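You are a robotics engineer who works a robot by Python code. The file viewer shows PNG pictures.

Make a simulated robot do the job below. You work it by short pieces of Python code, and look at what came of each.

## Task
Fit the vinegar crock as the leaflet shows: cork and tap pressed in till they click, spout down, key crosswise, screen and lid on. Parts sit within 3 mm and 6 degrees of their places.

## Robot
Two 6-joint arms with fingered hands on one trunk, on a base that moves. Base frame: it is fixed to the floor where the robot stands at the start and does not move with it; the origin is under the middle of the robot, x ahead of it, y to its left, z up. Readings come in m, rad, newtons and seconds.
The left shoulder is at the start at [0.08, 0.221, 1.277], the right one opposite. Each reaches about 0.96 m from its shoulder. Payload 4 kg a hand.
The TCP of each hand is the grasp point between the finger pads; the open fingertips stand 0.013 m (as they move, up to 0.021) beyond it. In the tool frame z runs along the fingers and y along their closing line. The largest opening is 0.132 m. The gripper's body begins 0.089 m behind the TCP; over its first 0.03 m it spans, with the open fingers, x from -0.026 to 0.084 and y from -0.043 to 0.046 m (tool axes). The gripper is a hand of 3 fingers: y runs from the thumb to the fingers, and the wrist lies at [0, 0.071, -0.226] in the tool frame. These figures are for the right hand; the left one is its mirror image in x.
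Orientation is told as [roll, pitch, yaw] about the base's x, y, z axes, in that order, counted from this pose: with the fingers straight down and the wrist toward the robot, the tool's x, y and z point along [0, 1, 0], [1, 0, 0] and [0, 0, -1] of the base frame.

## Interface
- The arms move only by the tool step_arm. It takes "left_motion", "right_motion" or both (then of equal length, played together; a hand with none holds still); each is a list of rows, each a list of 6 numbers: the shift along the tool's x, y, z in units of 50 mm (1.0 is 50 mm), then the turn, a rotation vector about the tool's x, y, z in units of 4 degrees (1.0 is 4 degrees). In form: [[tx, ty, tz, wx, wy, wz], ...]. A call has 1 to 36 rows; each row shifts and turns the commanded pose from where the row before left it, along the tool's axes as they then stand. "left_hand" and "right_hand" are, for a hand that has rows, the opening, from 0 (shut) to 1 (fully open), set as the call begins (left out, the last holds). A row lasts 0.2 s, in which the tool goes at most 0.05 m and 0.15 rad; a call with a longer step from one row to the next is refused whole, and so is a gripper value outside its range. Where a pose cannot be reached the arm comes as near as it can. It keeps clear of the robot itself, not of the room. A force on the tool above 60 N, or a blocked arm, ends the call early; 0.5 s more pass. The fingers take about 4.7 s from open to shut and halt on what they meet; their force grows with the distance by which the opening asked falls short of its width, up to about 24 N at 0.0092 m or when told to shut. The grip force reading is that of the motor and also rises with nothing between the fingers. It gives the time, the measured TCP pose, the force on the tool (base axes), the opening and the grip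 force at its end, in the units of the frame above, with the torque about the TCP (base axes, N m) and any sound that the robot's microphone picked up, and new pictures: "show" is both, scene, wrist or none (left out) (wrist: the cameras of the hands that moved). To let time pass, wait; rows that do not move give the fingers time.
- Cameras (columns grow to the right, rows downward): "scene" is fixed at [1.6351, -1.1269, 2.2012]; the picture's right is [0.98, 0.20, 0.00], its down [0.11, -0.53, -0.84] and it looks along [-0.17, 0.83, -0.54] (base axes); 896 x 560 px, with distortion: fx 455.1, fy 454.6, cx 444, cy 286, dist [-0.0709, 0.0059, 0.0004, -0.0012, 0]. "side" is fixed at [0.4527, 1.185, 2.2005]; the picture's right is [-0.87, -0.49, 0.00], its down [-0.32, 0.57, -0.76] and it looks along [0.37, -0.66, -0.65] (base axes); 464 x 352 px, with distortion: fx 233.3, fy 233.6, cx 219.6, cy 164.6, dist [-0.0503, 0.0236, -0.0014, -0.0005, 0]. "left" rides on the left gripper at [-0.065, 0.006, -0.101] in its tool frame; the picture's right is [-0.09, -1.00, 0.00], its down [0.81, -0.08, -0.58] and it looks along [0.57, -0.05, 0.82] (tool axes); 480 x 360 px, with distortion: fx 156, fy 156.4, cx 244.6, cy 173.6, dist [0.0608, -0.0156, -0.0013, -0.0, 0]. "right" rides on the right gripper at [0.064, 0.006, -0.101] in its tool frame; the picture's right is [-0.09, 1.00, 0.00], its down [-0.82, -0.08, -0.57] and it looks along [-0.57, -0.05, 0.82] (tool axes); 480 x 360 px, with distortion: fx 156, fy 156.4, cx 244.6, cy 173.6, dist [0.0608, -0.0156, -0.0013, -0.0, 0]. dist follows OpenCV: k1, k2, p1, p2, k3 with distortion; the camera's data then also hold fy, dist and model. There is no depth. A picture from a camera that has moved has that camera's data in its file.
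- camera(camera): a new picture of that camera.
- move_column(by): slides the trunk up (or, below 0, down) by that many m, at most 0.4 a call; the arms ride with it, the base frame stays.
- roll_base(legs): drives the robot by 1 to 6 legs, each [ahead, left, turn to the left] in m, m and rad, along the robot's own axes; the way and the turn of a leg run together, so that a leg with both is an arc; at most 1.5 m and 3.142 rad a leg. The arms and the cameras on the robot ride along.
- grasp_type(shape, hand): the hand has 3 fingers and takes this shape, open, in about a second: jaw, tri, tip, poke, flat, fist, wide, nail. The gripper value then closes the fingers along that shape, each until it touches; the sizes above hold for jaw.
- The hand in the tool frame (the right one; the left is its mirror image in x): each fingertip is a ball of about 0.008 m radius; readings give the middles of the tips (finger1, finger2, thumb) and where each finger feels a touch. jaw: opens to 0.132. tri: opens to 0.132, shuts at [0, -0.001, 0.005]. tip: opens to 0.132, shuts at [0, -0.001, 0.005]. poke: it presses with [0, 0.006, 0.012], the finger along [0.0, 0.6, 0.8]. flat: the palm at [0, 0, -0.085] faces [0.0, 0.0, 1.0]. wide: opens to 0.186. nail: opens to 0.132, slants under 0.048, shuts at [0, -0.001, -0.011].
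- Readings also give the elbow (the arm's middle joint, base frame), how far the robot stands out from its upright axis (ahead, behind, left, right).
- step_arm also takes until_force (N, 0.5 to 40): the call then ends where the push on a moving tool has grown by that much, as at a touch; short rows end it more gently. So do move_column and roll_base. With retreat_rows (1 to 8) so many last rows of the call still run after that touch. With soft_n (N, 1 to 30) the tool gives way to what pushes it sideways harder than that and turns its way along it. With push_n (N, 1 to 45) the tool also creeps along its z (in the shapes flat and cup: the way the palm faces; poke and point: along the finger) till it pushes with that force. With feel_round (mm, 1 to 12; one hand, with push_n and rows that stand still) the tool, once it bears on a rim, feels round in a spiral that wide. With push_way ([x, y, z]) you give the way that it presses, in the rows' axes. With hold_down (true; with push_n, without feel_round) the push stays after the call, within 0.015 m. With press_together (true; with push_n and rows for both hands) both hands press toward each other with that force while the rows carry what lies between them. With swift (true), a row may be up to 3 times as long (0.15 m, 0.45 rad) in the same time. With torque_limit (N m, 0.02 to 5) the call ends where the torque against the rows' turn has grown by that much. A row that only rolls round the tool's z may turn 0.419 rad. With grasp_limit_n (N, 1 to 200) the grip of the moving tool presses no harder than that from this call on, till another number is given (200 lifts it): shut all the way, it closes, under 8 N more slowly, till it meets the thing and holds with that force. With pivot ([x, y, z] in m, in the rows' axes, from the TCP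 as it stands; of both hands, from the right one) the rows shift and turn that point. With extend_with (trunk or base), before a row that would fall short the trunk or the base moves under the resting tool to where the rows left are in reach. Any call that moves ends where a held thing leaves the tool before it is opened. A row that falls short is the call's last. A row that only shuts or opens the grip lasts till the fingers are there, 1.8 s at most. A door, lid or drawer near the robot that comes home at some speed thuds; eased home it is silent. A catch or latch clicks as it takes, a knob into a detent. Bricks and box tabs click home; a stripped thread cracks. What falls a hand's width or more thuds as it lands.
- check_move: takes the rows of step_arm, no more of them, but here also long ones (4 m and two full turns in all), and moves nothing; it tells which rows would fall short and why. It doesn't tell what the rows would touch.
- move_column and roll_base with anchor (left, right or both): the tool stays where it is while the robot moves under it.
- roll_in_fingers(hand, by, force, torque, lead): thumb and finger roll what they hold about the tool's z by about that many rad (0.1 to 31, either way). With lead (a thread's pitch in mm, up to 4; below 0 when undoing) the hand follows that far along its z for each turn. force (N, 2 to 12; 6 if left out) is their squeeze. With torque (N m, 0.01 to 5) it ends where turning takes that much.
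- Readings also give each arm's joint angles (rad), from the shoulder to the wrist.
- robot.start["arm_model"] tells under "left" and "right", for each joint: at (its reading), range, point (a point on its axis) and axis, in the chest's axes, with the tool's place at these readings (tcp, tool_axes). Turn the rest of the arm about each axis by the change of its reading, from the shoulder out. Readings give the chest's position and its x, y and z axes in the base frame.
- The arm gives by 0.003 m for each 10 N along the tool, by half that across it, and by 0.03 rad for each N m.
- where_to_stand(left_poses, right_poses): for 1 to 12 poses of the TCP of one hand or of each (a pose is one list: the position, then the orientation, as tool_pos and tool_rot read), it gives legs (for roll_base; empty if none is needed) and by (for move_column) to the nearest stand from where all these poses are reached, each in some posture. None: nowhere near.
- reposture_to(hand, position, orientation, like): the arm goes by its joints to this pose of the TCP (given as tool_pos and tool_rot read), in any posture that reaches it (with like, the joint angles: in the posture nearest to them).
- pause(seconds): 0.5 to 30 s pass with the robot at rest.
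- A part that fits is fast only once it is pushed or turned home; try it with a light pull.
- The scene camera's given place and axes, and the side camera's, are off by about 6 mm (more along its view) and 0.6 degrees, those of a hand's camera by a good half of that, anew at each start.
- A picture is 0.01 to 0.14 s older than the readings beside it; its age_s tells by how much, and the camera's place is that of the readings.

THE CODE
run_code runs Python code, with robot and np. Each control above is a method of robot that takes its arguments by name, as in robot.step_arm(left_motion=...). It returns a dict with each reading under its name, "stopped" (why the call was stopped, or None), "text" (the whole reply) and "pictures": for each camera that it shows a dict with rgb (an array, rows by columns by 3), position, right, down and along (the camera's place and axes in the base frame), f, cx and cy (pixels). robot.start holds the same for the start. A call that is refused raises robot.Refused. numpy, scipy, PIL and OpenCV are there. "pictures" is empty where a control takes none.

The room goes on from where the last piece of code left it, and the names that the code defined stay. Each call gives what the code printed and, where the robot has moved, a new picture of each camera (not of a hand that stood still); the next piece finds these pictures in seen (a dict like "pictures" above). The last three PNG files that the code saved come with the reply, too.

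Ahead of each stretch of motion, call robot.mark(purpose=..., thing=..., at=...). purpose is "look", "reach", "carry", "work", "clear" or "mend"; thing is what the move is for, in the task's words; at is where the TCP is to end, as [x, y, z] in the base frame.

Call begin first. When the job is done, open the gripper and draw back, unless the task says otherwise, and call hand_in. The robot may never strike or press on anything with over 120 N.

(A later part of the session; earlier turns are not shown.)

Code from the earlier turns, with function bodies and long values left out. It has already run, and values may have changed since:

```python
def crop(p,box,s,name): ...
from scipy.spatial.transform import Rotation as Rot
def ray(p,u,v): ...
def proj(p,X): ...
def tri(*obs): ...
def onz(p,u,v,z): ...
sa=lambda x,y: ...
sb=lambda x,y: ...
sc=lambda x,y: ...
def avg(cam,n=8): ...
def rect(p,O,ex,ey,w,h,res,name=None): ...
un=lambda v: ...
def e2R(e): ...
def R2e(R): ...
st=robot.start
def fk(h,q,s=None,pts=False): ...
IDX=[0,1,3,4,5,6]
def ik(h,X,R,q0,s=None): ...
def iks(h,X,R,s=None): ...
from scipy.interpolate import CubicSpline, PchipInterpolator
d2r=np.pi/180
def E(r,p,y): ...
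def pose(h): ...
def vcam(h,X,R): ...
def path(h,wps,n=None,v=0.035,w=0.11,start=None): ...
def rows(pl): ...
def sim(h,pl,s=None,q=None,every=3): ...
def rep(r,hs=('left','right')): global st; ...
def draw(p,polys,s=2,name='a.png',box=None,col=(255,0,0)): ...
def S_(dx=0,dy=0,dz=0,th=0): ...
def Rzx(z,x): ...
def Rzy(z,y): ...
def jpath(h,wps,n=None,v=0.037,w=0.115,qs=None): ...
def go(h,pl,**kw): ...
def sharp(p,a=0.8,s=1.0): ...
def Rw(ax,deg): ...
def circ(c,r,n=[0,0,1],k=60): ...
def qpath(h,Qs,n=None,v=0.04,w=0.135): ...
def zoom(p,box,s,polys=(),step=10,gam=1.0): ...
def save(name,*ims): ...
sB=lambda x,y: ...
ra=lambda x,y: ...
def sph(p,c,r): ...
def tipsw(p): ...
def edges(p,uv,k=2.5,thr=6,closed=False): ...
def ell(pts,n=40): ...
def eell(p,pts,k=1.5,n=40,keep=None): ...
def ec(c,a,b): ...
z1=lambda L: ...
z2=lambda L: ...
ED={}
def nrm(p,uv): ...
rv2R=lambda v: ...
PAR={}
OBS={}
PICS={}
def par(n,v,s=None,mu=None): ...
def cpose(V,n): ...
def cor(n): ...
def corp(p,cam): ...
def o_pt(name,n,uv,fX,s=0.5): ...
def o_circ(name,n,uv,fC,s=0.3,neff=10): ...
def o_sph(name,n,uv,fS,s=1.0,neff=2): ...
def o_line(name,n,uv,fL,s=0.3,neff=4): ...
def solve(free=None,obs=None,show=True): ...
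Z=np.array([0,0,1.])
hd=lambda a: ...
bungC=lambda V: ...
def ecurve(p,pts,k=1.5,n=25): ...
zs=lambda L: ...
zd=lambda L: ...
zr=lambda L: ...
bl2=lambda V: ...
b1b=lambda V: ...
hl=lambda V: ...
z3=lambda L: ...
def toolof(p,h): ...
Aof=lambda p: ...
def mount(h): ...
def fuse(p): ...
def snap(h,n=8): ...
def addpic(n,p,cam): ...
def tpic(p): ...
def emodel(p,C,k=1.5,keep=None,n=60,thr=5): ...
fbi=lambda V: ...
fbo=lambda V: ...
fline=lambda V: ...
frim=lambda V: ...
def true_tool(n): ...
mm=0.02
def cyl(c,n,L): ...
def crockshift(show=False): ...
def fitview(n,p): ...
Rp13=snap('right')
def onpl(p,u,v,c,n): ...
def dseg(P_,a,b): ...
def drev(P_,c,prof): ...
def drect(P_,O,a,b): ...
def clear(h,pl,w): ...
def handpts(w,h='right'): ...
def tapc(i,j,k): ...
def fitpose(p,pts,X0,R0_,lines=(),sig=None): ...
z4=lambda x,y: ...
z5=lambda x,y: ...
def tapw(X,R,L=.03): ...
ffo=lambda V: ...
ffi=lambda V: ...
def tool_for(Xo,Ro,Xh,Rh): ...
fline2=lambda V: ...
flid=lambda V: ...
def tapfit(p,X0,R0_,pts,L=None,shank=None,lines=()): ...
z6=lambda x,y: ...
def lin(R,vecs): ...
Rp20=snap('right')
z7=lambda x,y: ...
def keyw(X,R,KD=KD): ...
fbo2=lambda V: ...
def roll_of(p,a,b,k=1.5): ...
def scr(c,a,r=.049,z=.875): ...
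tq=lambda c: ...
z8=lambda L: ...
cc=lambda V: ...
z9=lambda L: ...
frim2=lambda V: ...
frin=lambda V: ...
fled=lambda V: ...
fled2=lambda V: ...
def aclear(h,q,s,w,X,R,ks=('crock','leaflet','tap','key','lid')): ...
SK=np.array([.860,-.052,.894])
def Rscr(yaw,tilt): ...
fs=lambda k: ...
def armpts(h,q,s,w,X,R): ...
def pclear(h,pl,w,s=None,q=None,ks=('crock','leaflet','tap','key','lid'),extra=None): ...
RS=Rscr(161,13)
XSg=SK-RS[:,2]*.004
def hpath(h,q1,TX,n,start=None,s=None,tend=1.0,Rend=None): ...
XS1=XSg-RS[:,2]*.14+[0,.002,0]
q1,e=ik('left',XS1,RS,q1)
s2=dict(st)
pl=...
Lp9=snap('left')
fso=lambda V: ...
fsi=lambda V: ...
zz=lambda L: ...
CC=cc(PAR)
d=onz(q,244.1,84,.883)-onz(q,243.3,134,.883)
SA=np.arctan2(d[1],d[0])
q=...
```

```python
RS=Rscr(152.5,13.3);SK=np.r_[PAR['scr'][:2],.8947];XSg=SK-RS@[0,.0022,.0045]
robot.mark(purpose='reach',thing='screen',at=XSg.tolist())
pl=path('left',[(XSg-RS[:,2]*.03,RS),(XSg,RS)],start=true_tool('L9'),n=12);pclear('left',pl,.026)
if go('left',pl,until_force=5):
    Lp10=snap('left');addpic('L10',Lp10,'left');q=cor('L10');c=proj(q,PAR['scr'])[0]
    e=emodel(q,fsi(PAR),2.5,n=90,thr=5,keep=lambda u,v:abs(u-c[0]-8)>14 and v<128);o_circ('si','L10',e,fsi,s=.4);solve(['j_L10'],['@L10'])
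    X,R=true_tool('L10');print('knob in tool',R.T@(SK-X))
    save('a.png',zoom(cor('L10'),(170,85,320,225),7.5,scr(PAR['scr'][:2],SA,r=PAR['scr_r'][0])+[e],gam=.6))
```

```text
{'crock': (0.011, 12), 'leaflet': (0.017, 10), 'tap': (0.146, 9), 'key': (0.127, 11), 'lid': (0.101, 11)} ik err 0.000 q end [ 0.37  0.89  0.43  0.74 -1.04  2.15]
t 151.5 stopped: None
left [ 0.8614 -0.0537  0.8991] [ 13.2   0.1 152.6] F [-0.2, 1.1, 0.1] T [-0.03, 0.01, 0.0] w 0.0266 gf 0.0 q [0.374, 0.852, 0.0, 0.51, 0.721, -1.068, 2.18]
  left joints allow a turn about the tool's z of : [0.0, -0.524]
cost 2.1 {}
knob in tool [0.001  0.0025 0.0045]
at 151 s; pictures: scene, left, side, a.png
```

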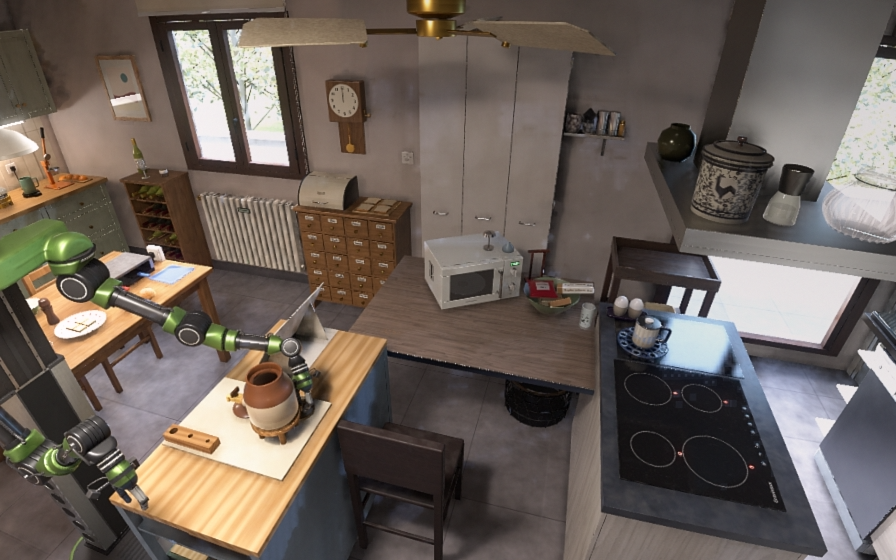

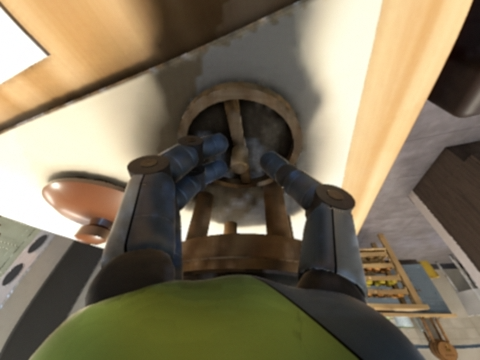

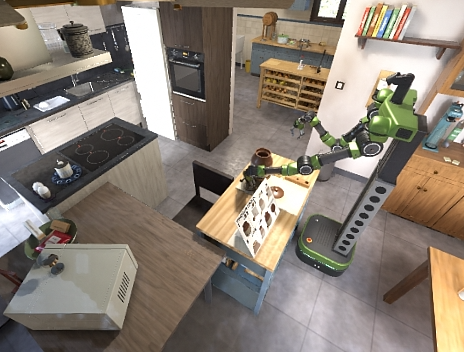

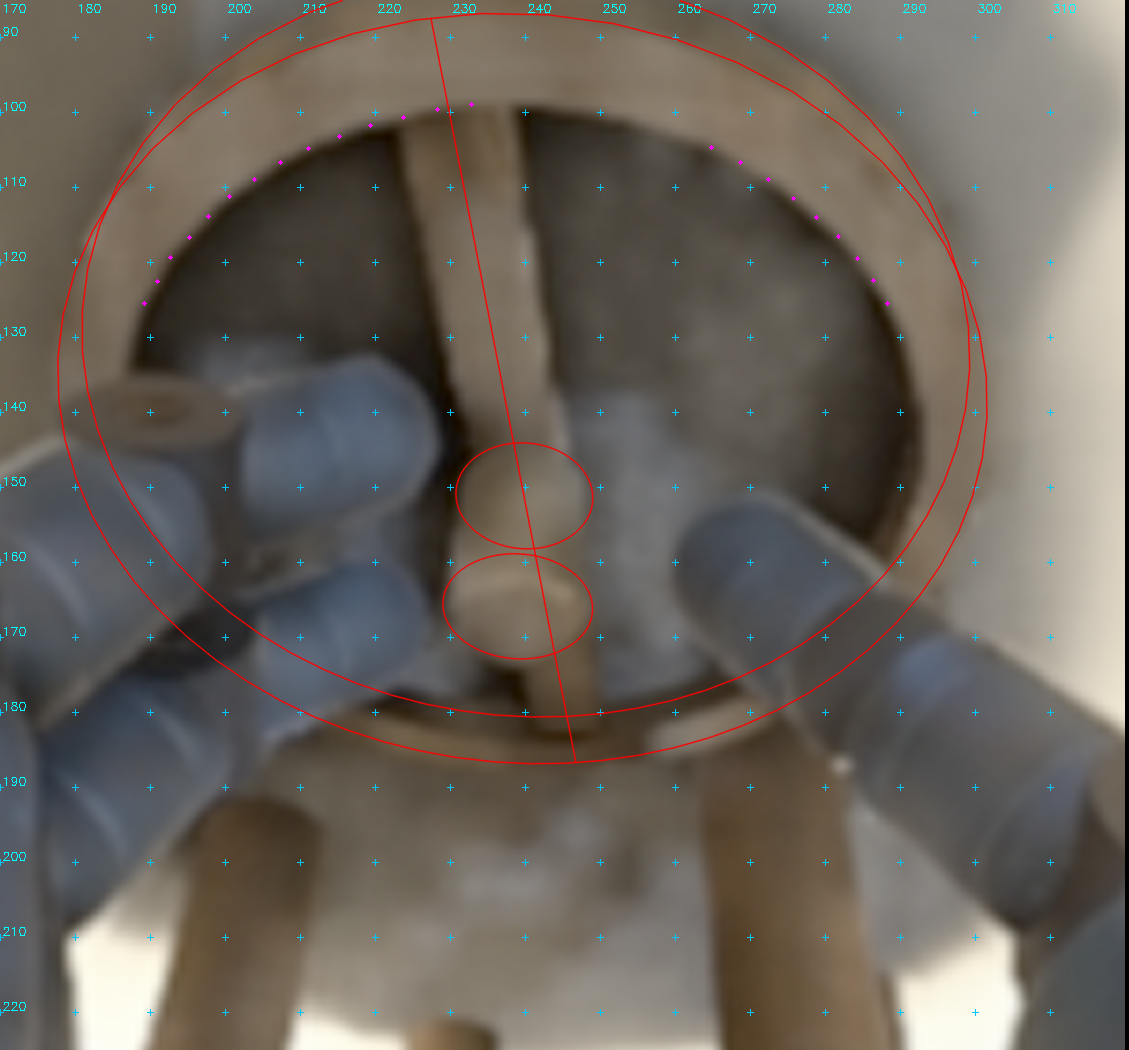

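```python
r=rep(robot.step_arm(left_motion=[[0.8*mm,0,0,0,0,0]]+[[0]*6]*7,left_hand=0.0,grasp_limit_n=6),('left',));print(st['left_fingertips'])
Lp11=snap('left');X,R=Lp11['tool']
Xsc=R.T@(PAR['scr']-X);Nsc=R.T@Z
ring=np.c_[circ(Xsc-Nsc*.004,.047,Nsc,k=25),np.full(25,.005)]
out=un(np.r_[PAR['scr'][:2]-CC,0]);print(out)
RP=Rscr(162,13.3)
Xab=np.r_[CC,1.185]-RP@Xsc
wp=[(X+out*.008+Z*.022,R),(X+out*.036+Z*.046,R),(X+out*.046+Z*.10,R),(X+out*.042+Z*.22,Rscr(155,13.3)),(X+out*.012+Z*.312,Rscr(158,13.3)),(Xab+out*.04+Z*.016,Rscr(160,13.3)),(Xab,RP)]
pl=path('left',wp,start=(X,R),v=.015,n=36)
pclear('left',pl,.012,ks=('crock','leaflet'));pclear('left',pl,.012,ks=('crock',),extra=ring);sim('left',pl,every=4);print(robot.check_move(left_motion=rows(pl))['text'])
save('a.png',zoom(corp(Lp11,'left'),(170,75,320,200),7,scr(PAR['scr'][:2],SA,r=PAR['scr_r'][0]),gam=.6))
```

```text
t 154.2 stopped: None
left [ 0.8623 -0.0544  0.9002] [ 13.2  -0.1 152.9] F [-1.2, 0.0, 1.3] T [0.06, 0.02, 0.03] w 0.0033 gf 3.9 q [0.372, 0.843, 0.0, 0.531, 0.714, -1.075, 2.192]
  left_mean force : [-0.08, -0.39, 1.38]
  left_touch : [[-0.0122, 0.0082, 0.0109], [0.0065, 0.0044, 0.0029], [-0.0003, -0.0048, 0.0038]]
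  right_mean force : [0.16, 0.18, 0.05]
  left joints allow a turn about the tool's z of : [0.0, -0.524]
[[-0.0119, 0.0112, 0.0059], [0.012, 0.0078, 0.005], [-0.0002, -0.0124, 0.0041]]
[0.3037 0.9528 0.    ]
{'crock': (0.011, 0), 'leaflet': (0.018, 0)} ik err 0.000 q end [ 0.21  0.79  1.54  0.46 -1.72  2.99]
{'crock': (0.011, 0)} ik err 0.000 q end [ 0.21  0.79  1.54  0.46 -1.72  2.99]
0 [ 0.862 -0.056  0.9  ] q [ 0.37  0.88  0.44  0.73 -1.04  2.16] e 0.000 elb [ 0.52 -0.07  1.24] wr [0.82 0.02 1.12]
4 [ 0.867 -0.04   0.93 ] q [ 0.39  0.88  0.54  0.7  -1.12  2.21] e 0.000 elb [ 0.51 -0.07  1.24] wr [0.83 0.04 1.15]
8 [ 0.875 -0.014  0.974] q [ 0.42  0.93  0.57  0.69 -1.21  2.24] e 0.000 elb [ 0.52 -0.05  1.26] wr [0.84 0.06 1.19]
12 [ 0.876 -0.012  1.031] q [ 0.43  0.91  0.78  0.65 -1.35  2.36] e 0.000 elb [ 0.51 -0.06  1.25] wr [0.84 0.07 1.25]
16 [ 0.875 -0.014  1.087] q [ 0.43  0.92  0.93  0.63 -1.47  2.47] e 0.000 elb [ 0.52 -0.06  1.25] wr [0.83 0.06 1.31]
20 [ 0.874 -0.018  1.144] q [ 0.42  0.95  1.04  0.62 -1.56  2.58] e 0.000 elb [ 0.52 -0.05  1.26] wr [0.83 0.06 1.36]
24 [ 0.868 -0.036  1.204] q [ 0.4   0.98  1.16  0.59 -1.66  2.71] e 0.000 elb [ 0.53 -0.06  1.27] wr [0.82 0.04 1.42]
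28 [ 0.856 -0.073  1.215] q [ 0.34  0.93  1.3   0.56 -1.71  2.81] e 0.000 elb [ 0.53 -0.08  1.26] wr [0.81 0.   1.43]
32 [ 0.838 -0.131  1.216] q [ 0.26  0.85  1.47  0.51 -1.74  2.93] e 0.000 elb [ 0.52 -0.11  1.23] wr [ 0.79 -0.06  1.44]
36 [ 0.828 -0.161  1.201] q [ 0.21  0.79  1.54  0.46 -1.72  2.99] e 0.000 elb [ 0.51 -0.13  1.21] wr [ 0.78 -0.09  1.42]
every row is in reach
left fingertips at the last pose, as now bent (base frame): [[0.819, -0.147, 1.192], [0.815, -0.17, 1.198], [0.837, -0.165, 1.197]]
at 154 s; pictures: scene, left, side, a.png
```

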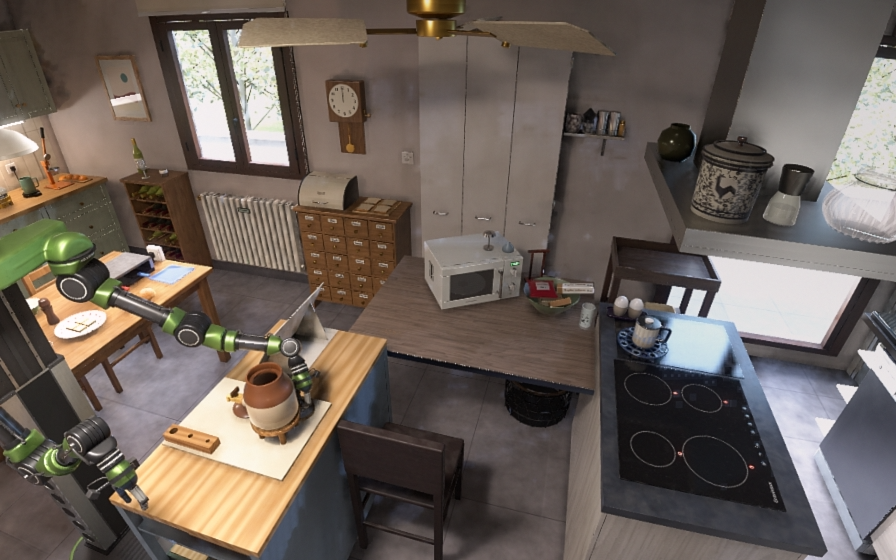

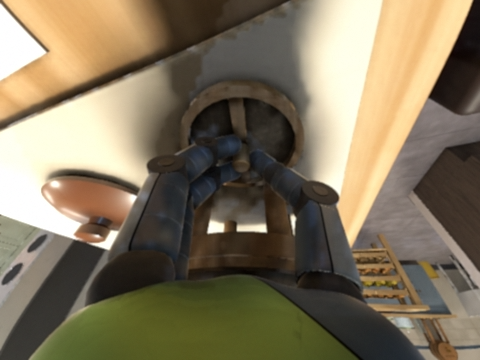

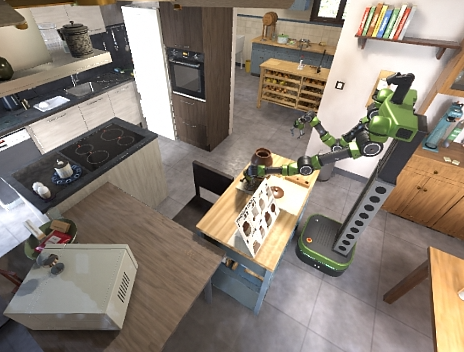

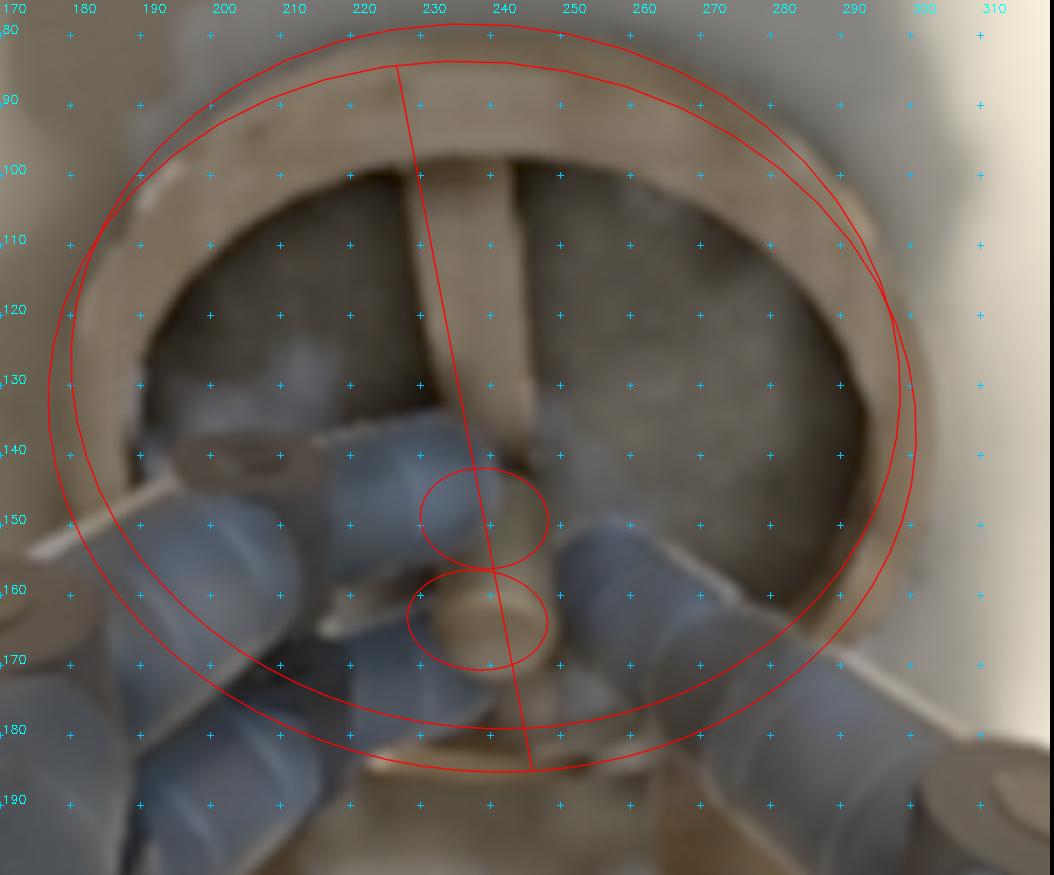

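```python
robot.mark(purpose='carry',thing='screen',at=(np.r_[CC,1.1415]-RP@Xsc).tolist())
r=rep(robot.step_arm(left_motion=lin(R,[Z*.001,Z*.002,Z*.004+out*.001,Z*.005+out*.002,Z*.005+out*.003,Z*.003+out*.002])),('left',));print(st['left_fingertips'])
Lp12=snap('left')
def scrfit(p,X0,N0,k=4):
    PICS['TT']=(tpic(p),'left');par('sp',X0,.01);par('sn',[0,0,0],[.2,.2,.001])
    nf=lambda V:rv2R(V['sn'])@N0
    fi=lambda V:(V['sp'],nf(V),V['scr_r'][1]);fo=lambda V:(V['sp'],nf(V),V['scr_r'][0])
    for kk in(k,2,1.2):
        q=cor('TT');e=emodel(q,fi(PAR),kk,n=120,thr=4,keep=lambda u,v:(v<132 or(u>280 and v<156)) and not 224<u<248)
        o_circ('si','TT',e,fi,s=.3,neff=20)
        e2=emodel(q,(PAR['sp']+nf(PAR)*.0185,nf(PAR),.007),min(kk,2),n=30,thr=3,keep=lambda u,v:v>165)
        if len(e2)>3:o_circ('kn','TT',e2,lambda V:(V['sp']+nf(V)*.0185,nf(V),.007),s=.5,neff=5)
        solve(['sp','sn'],['@TT'],show=kk==1.2)
    for k_ in [k_ for k_ in OBS if k_.endswith('@TT')]: del OBS[k_]
    c,n=PAR['sp'].copy(),nf(PAR);PAR.pop('sp');PAR.pop('sn')
    return c,n,[circ(c,PAR['scr_r'][1],n),circ(c,PAR['scr_r'][0],n),circ(c-n*.009,PAR['scr_r'][0],n),circ(c+n*.0185,.007,n),e,e2]
Xsc2,Nsc2,Ms=scrfit(Lp12,Xsc+[0,-.0015,0],Nsc);X,R=Lp12['tool'];print(Xsc2,'normal world',R@Nsc2)
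save('a.png',zoom(cor('TT'),(170,75,320,200),7,Ms,gam=.6))
```

```text
t 155.8 stopped: None
left [ 0.863  -0.0483  0.9179] [ 13.3   0.  152.8] F [0.2, -0.6, -0.2] T [-0.04, 0.01, 0.03] w 0.0028 gf 4.4 q [0.382, 0.831, 0.0, 0.611, 0.696, -1.134, 2.231]
  left_touch : [[-0.0072, 0.0067, 0.0076], [0.0064, 0.0049, 0.0034], [0.0004, -0.004, 0.0035]]
  left joints allow a turn about the tool's z of : [0.175, -0.524]
[[-0.0119, 0.0112, 0.0059], [0.012, 0.0078, 0.005], [-0.0001, -0.0118, 0.0044]]
cost 11.5 {'si@TT': 5.3}
cost 12.2 {'si@TT': 5.2}
sp [-0.0029  0.0015  0.0142] +- [0.0002 0.0001 0.0004]
sn [0.0601 0.0192 0.    ] +- [0.0094 0.016  0.001 ]
cost 8.5 {'si@TT': 4.3}
[-0.0029  0.0015  0.0142] normal world [-0.0439  0.0455  0.998 ]
at 156 s; pictures: scene, left, side, a.png
```

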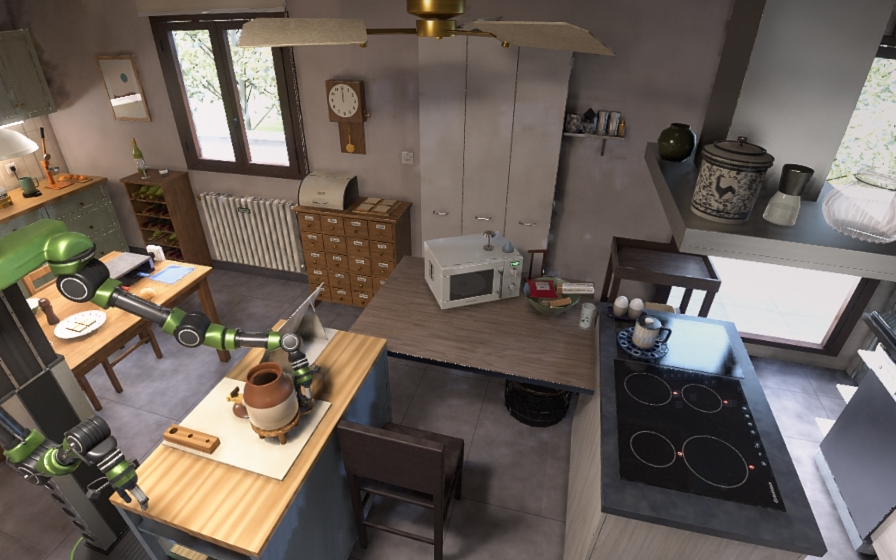

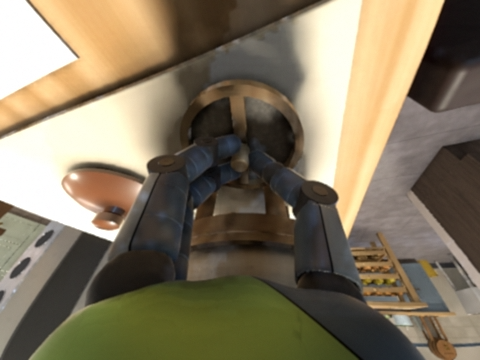

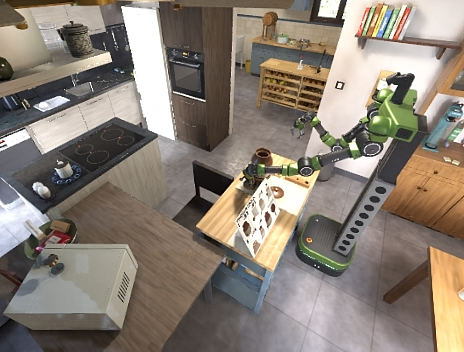

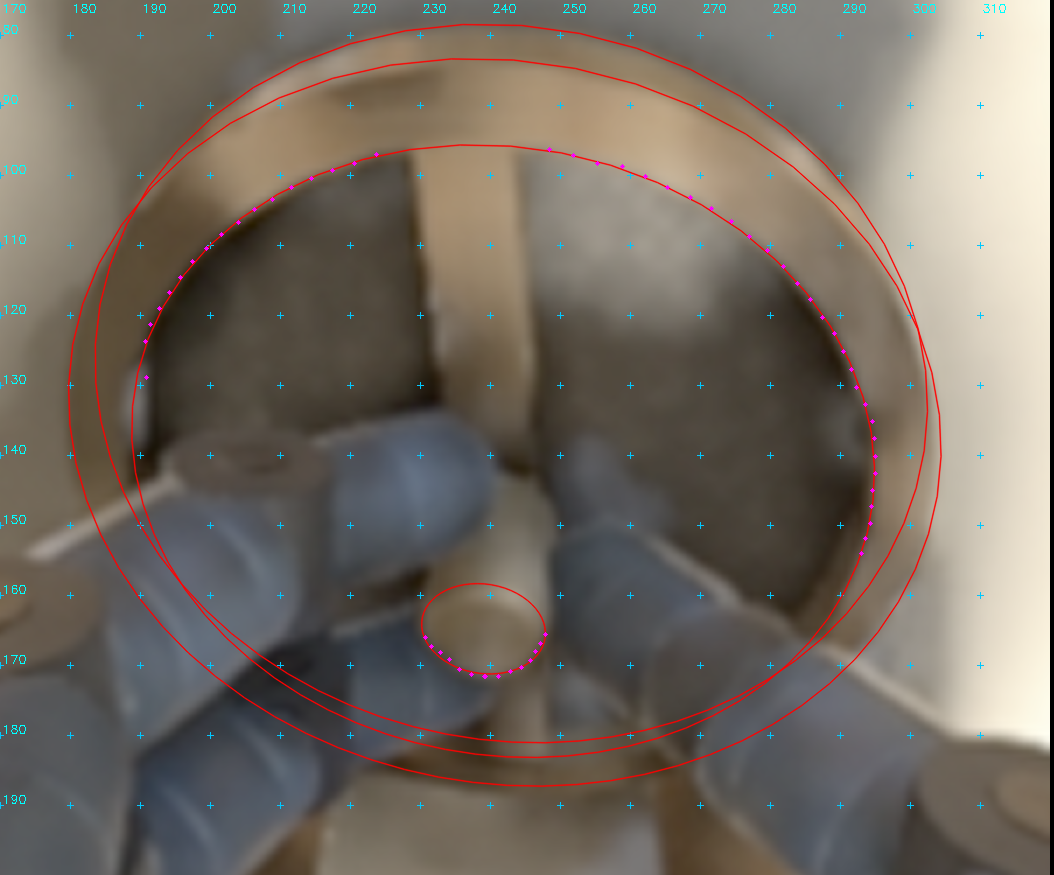

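```python
def level(R,N):
    n=R@N;a=np.cross(n,Z);return rv2R(un(a)*np.arcsin(np.linalg.norm(a)))@R
X0=Lp11['tool'][0];RP=level(Rscr(160,13.3),Nsc2);Xab=np.r_[CC,1.183]-RP@Xsc2
ring=np.c_[circ(Xsc2-Nsc2*.004,.047,Nsc2,k=25),np.full(25,.005)]
wp=[(X0+out*.038+Z*.044,R),(X0+out*.048+Z*.10,R),(X0+out*.044+Z*.22,Rscr(155,13.3)),(X0+out*.012+Z*.308,level(Rscr(158,13.3),Nsc2)),(Xab+out*.04+Z*.014,RP),(Xab,RP)]
pl=path('left',wp,start=(X,R),v=.015,n=33)
pclear('left',pl,.012,ks=('crock','leaflet'),extra=ring)
if go('left',pl+[pl[-1]]):
    Lp13=snap('left');addpic('L13',Lp13,'left');Xsc3,Nsc3,Ms=scrfit(Lp13,Xsc2,Nsc2,2);X,R=Lp13['tool'];print(Xsc3,'world',X+R@Xsc3-np.r_[CC,0],R@Nsc3)
    Mm=[(circ(c,r_,n)-X)@R for c,n,r_ in(frim2(PAR),frin(PAR),fled(PAR),fline2(PAR))]
    save('a.png',zoom(cor('TT'),(150,40,340,200),6,Ms+Mm,gam=.7));save('b.png',zoom(Lp13,(150,40,340,200),6,gam=.7))
```

```text
{'crock': (0.015, 5), 'leaflet': (0.015, 2)} ik err 0.000 q end [ 0.19  0.82  1.49  0.44 -1.76  2.96]
t 163.4 stopped: None
left [ 0.8267 -0.1608  1.198 ] [ 12.1  -3.3 159.6] F [-0.2, -0.6, -0.2] T [0.03, -0.02, 0.0] w 0.0028 gf 4.7 q [0.192, 0.817, 0.0, 1.511, 0.443, -1.777, 2.96]
  left_touch : [[-0.0074, 0.007, 0.0076], [0.0065, 0.0059, 0.0044], [-0.0007, -0.0032, 0.0042]]
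  left joints allow a turn about the tool's z of : [0.873, 0.0]
cost 15.1 {'si@TT': 6.2}
cost 19.4 {'si@TT': 7.3}
sp [-0.0026  0.0017  0.0134] +- [0.0002 0.0001 0.0004]
sn [-0.0179  0.0357 -0.    ] +- [0.0101 0.0175 0.001 ]
cost 8.4 {'si@TT': 4.4}
[-0.0026  0.0017  0.0134] world [-0.0014 -0.      1.1851] [0.0272 0.028  0.9992]
at 163 s; pictures: scene, left, side, a.png, b.png
```

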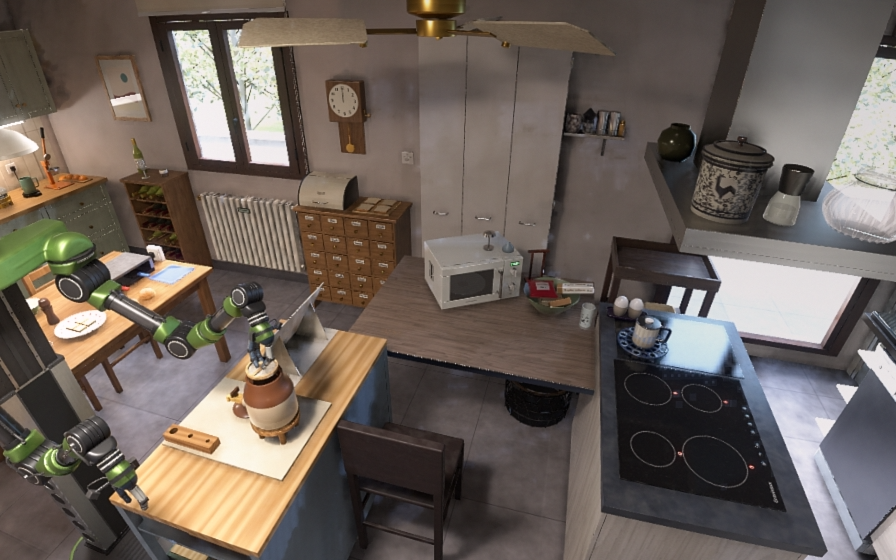

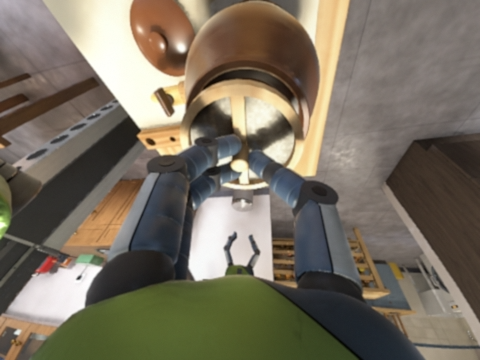

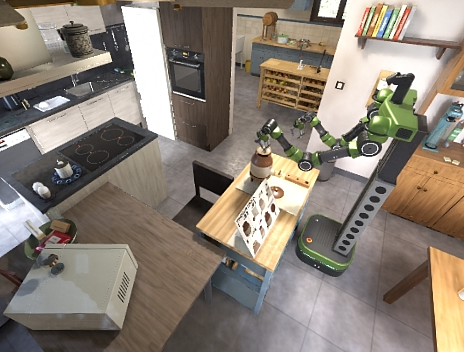

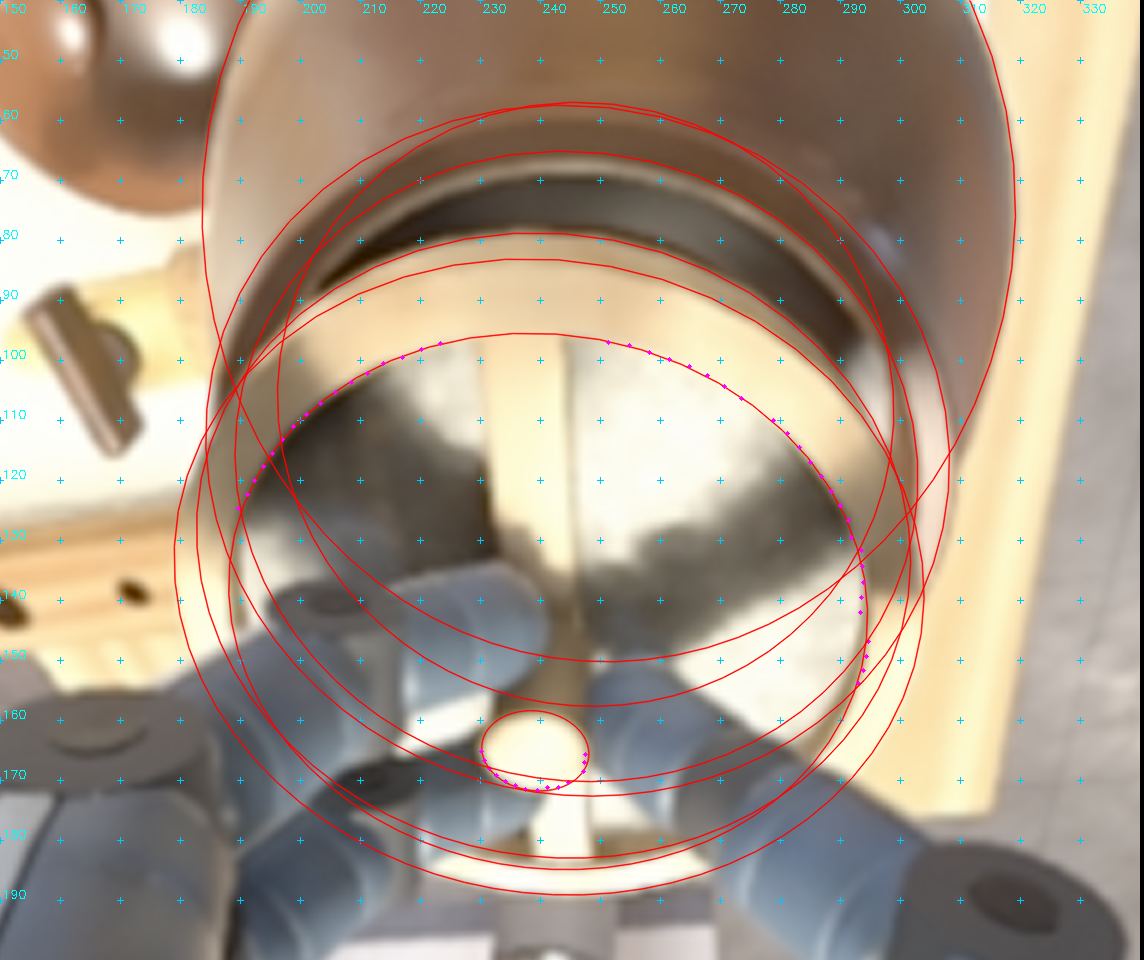

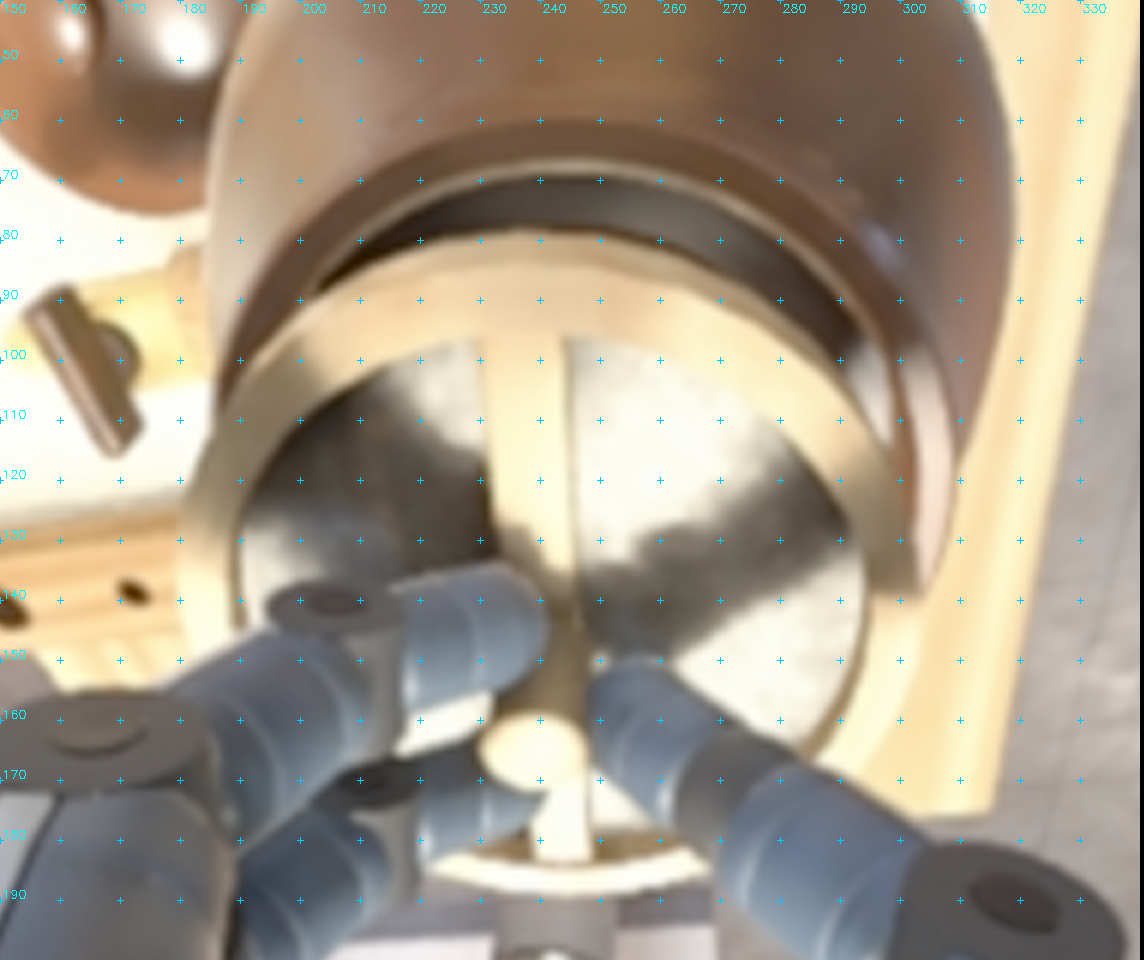

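```python
import inspect
print(pose('left'), Xsc3, Nsc3, CC)
print([k for k in st.keys()])
```

```text
(array([ 0.8267, -0.1608,  1.198 ]), array([[-0.329 , -0.9359, -0.1261],
       [-0.9209,  0.3476, -0.1766],
       [ 0.2091,  0.058 , -0.9762]])) [-0.0026  0.0017  0.0134] [ 0.1747  0.0425 -0.9837] [ 0.8248 -0.1612]
['stopped', 'text', 'time_s', 'left_tool_pos', 'left_tool_rot', 'left_ft_force', 'left_ft_torque', 'left_gripper_width', 'left_finger_force', 'left_shape', 'left_fingertips', 'left_joint angles', 'left_elbow', 'right_tool_pos', 'right_tool_rot', 'right_ft_force', 'right_ft_torque', 'right_gripper_width', 'right_finger_force', 'right_shape', 'right_fingertips', 'right_joint angles', 'right_elbow', 'trunk travel left (down, up)', 'robot x, y, heading', 'stands out', 'chest position', 'chest axes', 'pictures', 'arm_model', "left joints allow a turn about the tool's z of", "right joints allow a turn about the tool's z of", 'left_mean force', 'right_mean force', 'right_touch', 'stopped in row 10 (right hand)', 'stopped in row 15 (right hand)', 'heard', 'stopped in row 16 (right hand)', 'stopped in row 20 (right hand)', 'left_touch', 'stopped in row 9 (left hand)']
at 163 s; pictures: none, as the robot has not moved
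```

```python
X,R=pose('left')
for dy in (0,1,2,3):
    R2=level(Rw(Z,dy)@R,Nsc3)
    for z in (1.168,1.14):
        X2=np.r_[CC,z]-R2@Xsc3
        q,e=ik('left',X2,R2,np.array(st['left_joint angles']),st);print(dy,z,q.round(3),round(e,4))
print(st["left joints allow a turn about the tool's z of"], st['left_joint angles'])
```

```text
0 1.168 [ 0.18   0.776  0.     1.521  0.411 -1.727  2.928] 0.0
0 1.14 [ 0.18   0.733  0.     1.509  0.408 -1.677  2.906] 0.0
1 1.168 [ 0.179  0.774  0.     1.526  0.401 -1.724  2.942] 0.0
1 1.14 [ 0.179  0.731  0.     1.513  0.398 -1.673  2.92 ] 0.0
2 1.168 [ 0.178  0.771  0.     1.531  0.39  -1.721  2.956] 0.0
2 1.14 [ 0.178  0.728  0.     1.518  0.388 -1.67   2.935] 0.0
3 1.168 [ 0.177  0.769  0.     1.536  0.38  -1.718  2.97 ] 0.0
3 1.14 [ 0.177  0.726  0.     1.523  0.377 -1.666  2.949] 0.0
[0.873, 0.0] [0.192, 0.817, 0.0, 1.511, 0.443, -1.777, 2.96]
at 163 s; pictures: none, as the robot has not moved
```

```python
R2=level(Rw(Z,3)@R,Nsc3);X2=np.r_[CC,1.169]-R2@Xsc3
robot.mark(purpose='carry',thing='screen',at=list(np.r_[CC,1.1415]-R2@Xsc3))
r=go('left',path('left',[(X2,R2)],n=6))
Lp14=snap('left');addpic('L14',Lp14,'left')
Xsc4,Nsc4,pl_=scrfit(Lp14,Xsc3,Nsc3,2)
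X,R=Lp14['tool'];print(Xsc4,Nsc4,X+R@Xsc4-np.r_[CC,0],R@Nsc4)
q=cor('L14')
save('a.png',zoom(q,(120,40,380,300),3.5,[circ(*[f(PAR)[i] for i in (0,2,1)]) for f in (frim2,frin,fled)],step=20),zoom(q,(120,40,380,300),3.5,[],step=20))
```

```text
t 164.8 stopped: None
left [ 0.8285 -0.1625  1.1841] [ 10.5  -2.6 162.8] F [0.7, -0.4, 0.2] T [-0.01, -0.02, 0.01] w 0.0028 gf 4.1 q [0.176, 0.775, 0.0, 1.546, 0.386, -1.733, 2.981]
  left_touch : [[-0.0069, 0.0069, 0.0068], [0.0059, 0.005, 0.0037], [0.0004, -0.004, 0.0038]]
  left joints allow a turn about the tool's z of : [1.047, 0.0]
cost 21.1 {'si@TT': 7.8}
cost 19.1 {'si@TT': 7.3}
sp [-0.0026  0.0017  0.0133] +- [0.0002 0.0001 0.0004]
sn [-0.0005  0.0083  0.    ] +- [0.0096 0.018  0.001 ]
cost 8.4 {'si@TT': 4.3}
[-0.0026  0.0017  0.0133] [ 0.1666  0.042  -0.9851] [ 0.0006 -0.0012  1.1708] [0.008  0.0142 0.9999]
at 165 s; pictures: scene, left, side, a.png
```

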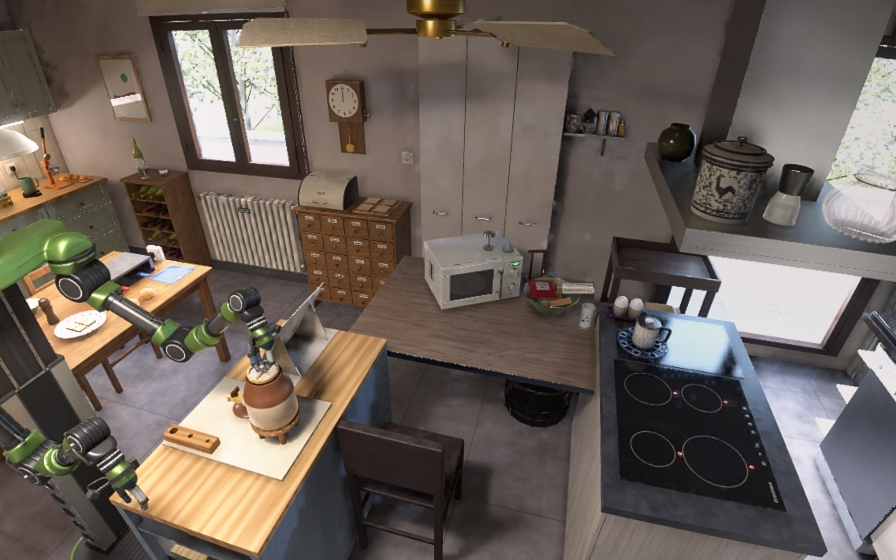

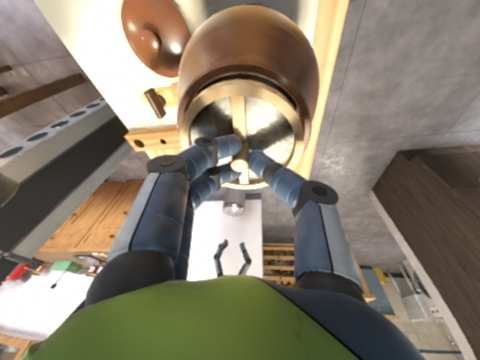

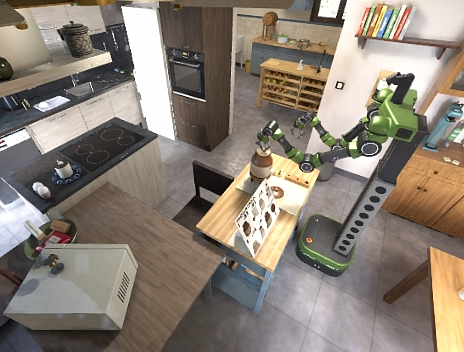

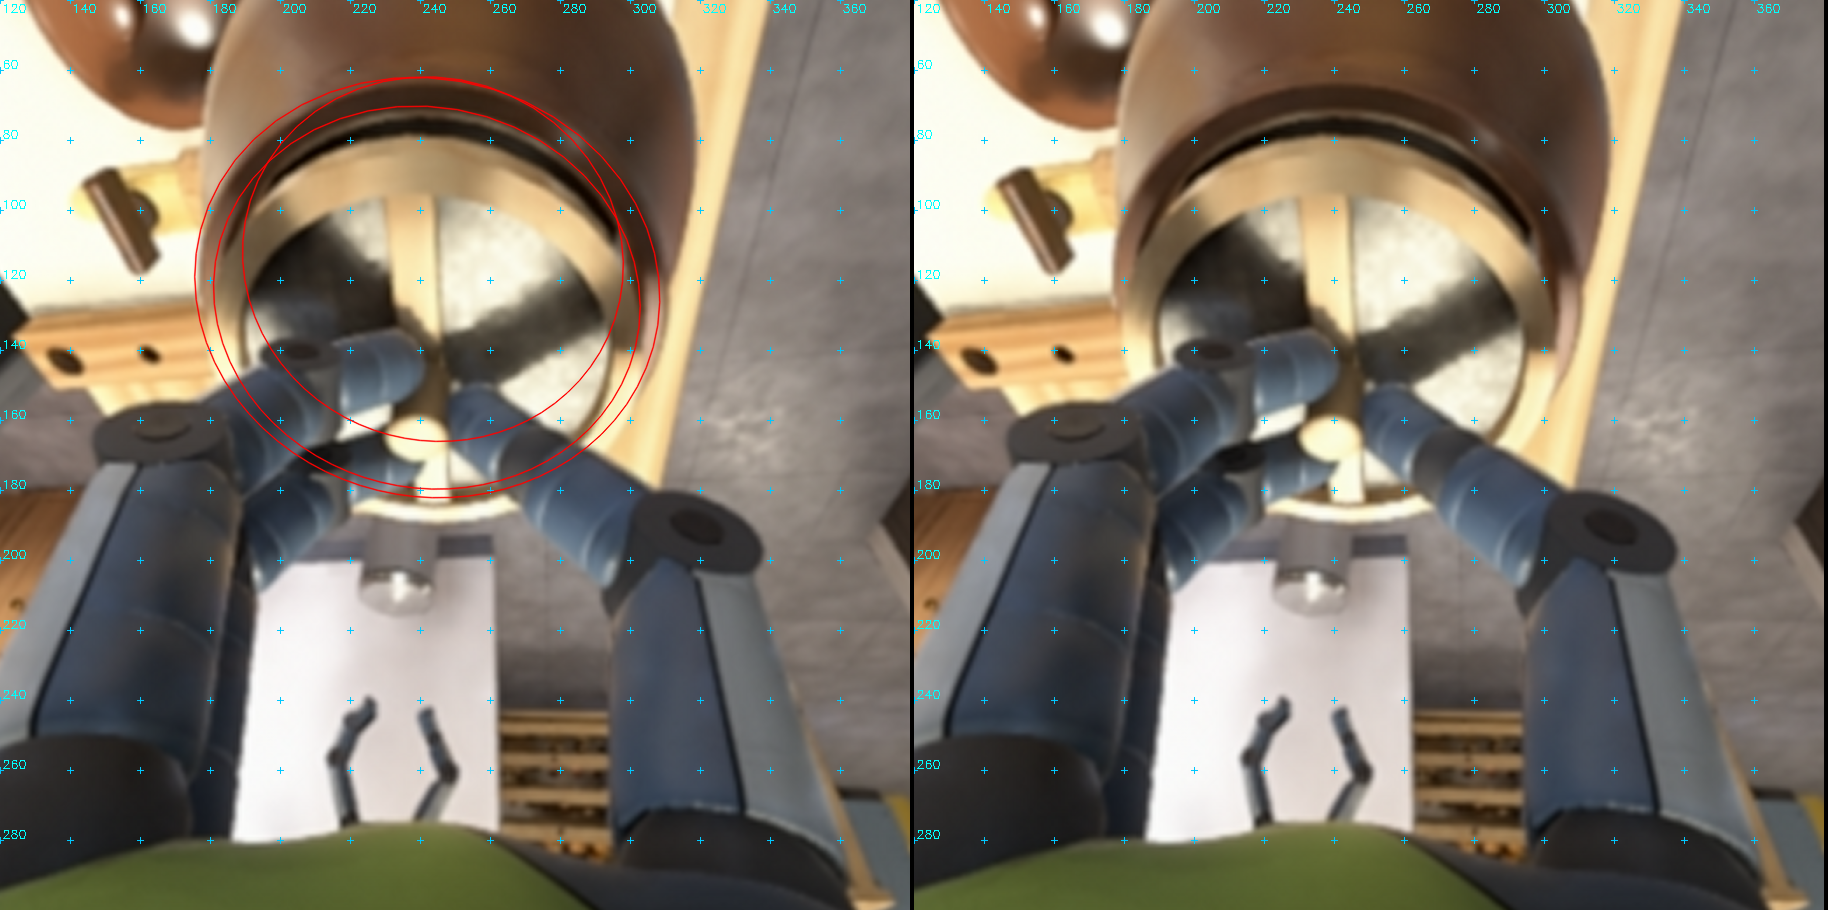

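```python
q=cor('L14')
ims=[]
for nm in ('L13','L14'):
    q=cor(nm);X,R=PICS[nm][0]['tool'];es=[]
    for f in (frim2,frin):
        c,n,r_=f(PAR)
        e=emodel(q,(c+[0,-.001,0],n,r_),2.5,n=120,thr=2,keep=lambda u,v:v<(125 if f is frim2 else 105))
        P=np.array([onz(q,uv,c[2]) for uv in e]) if False else None
        from scipy.optimize import least_squares
        def res(d):
            L=proj(q,circ(c+[d[0],d[1],0],r_,n)) 
            Ld=np.vstack([np.linspace(a,b,12) for a,b in zip(L[:-1],L[1:])])
            cen=L.mean(0);D=np.linalg.norm(e[:,None]-Ld[None],axis=2);j=D.argmin(1)
            t=Ld[np.minimum(j+2,len(Ld)-1)]-Ld[np.maximum(j-2,0)];t/=np.linalg.norm(t,axis=1)[:,None]
            return (e-Ld[j])[:,0]*t[:,1]-(e-Ld[j])[:,1]*t[:,0]
        s=least_squares(res,[0.0001,-.001],loss='soft_l1',f_scale=.4,x_scale=.001,diff_step=None)
        Xt,Rt=true_tool(nm)
        print(nm,c,r_,'shift',s.x.round(4),'rms',res(s.x).std().round(2),len(e),'screen-rim',((Xt+Rt@Xsc4)[:2]-c[:2]-s.x).round(4),(Xt+Rt@Xsc4)[2].round(4))
        es.append(e)
    ims.append(zoom(q,(160,40,320,200),5.5,es,step=20,gam=.7))
save('a.png',*ims)
```

```text
L13 [ 0.8248 -0.1612  1.1557] 0.058331895064472145 shift [ 0.0002 -0.0013] rms 0.59 54 screen-rim [-0.0016  0.0013] 1.1853
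L13 [ 0.8248 -0.1612  1.1557] 0.053976136335273914 shift [-0.0004 -0.002 ] rms 1.03 31 screen-rim [-0.001  0.002] 1.1853
L14 [ 0.8248 -0.1612  1.1557] 0.058331895064472145 shift [ 0.0007 -0.001 ] rms 0.52 44 screen-rim [-0.0002 -0.0001] 1.1708
L14 [ 0.8248 -0.1612  1.1557] 0.053976136335273914 shift [ 0.0002 -0.0018] rms 0.34 27 screen-rim [0.0004 0.0007] 1.1708
at 165 s; pictures: a.png
```

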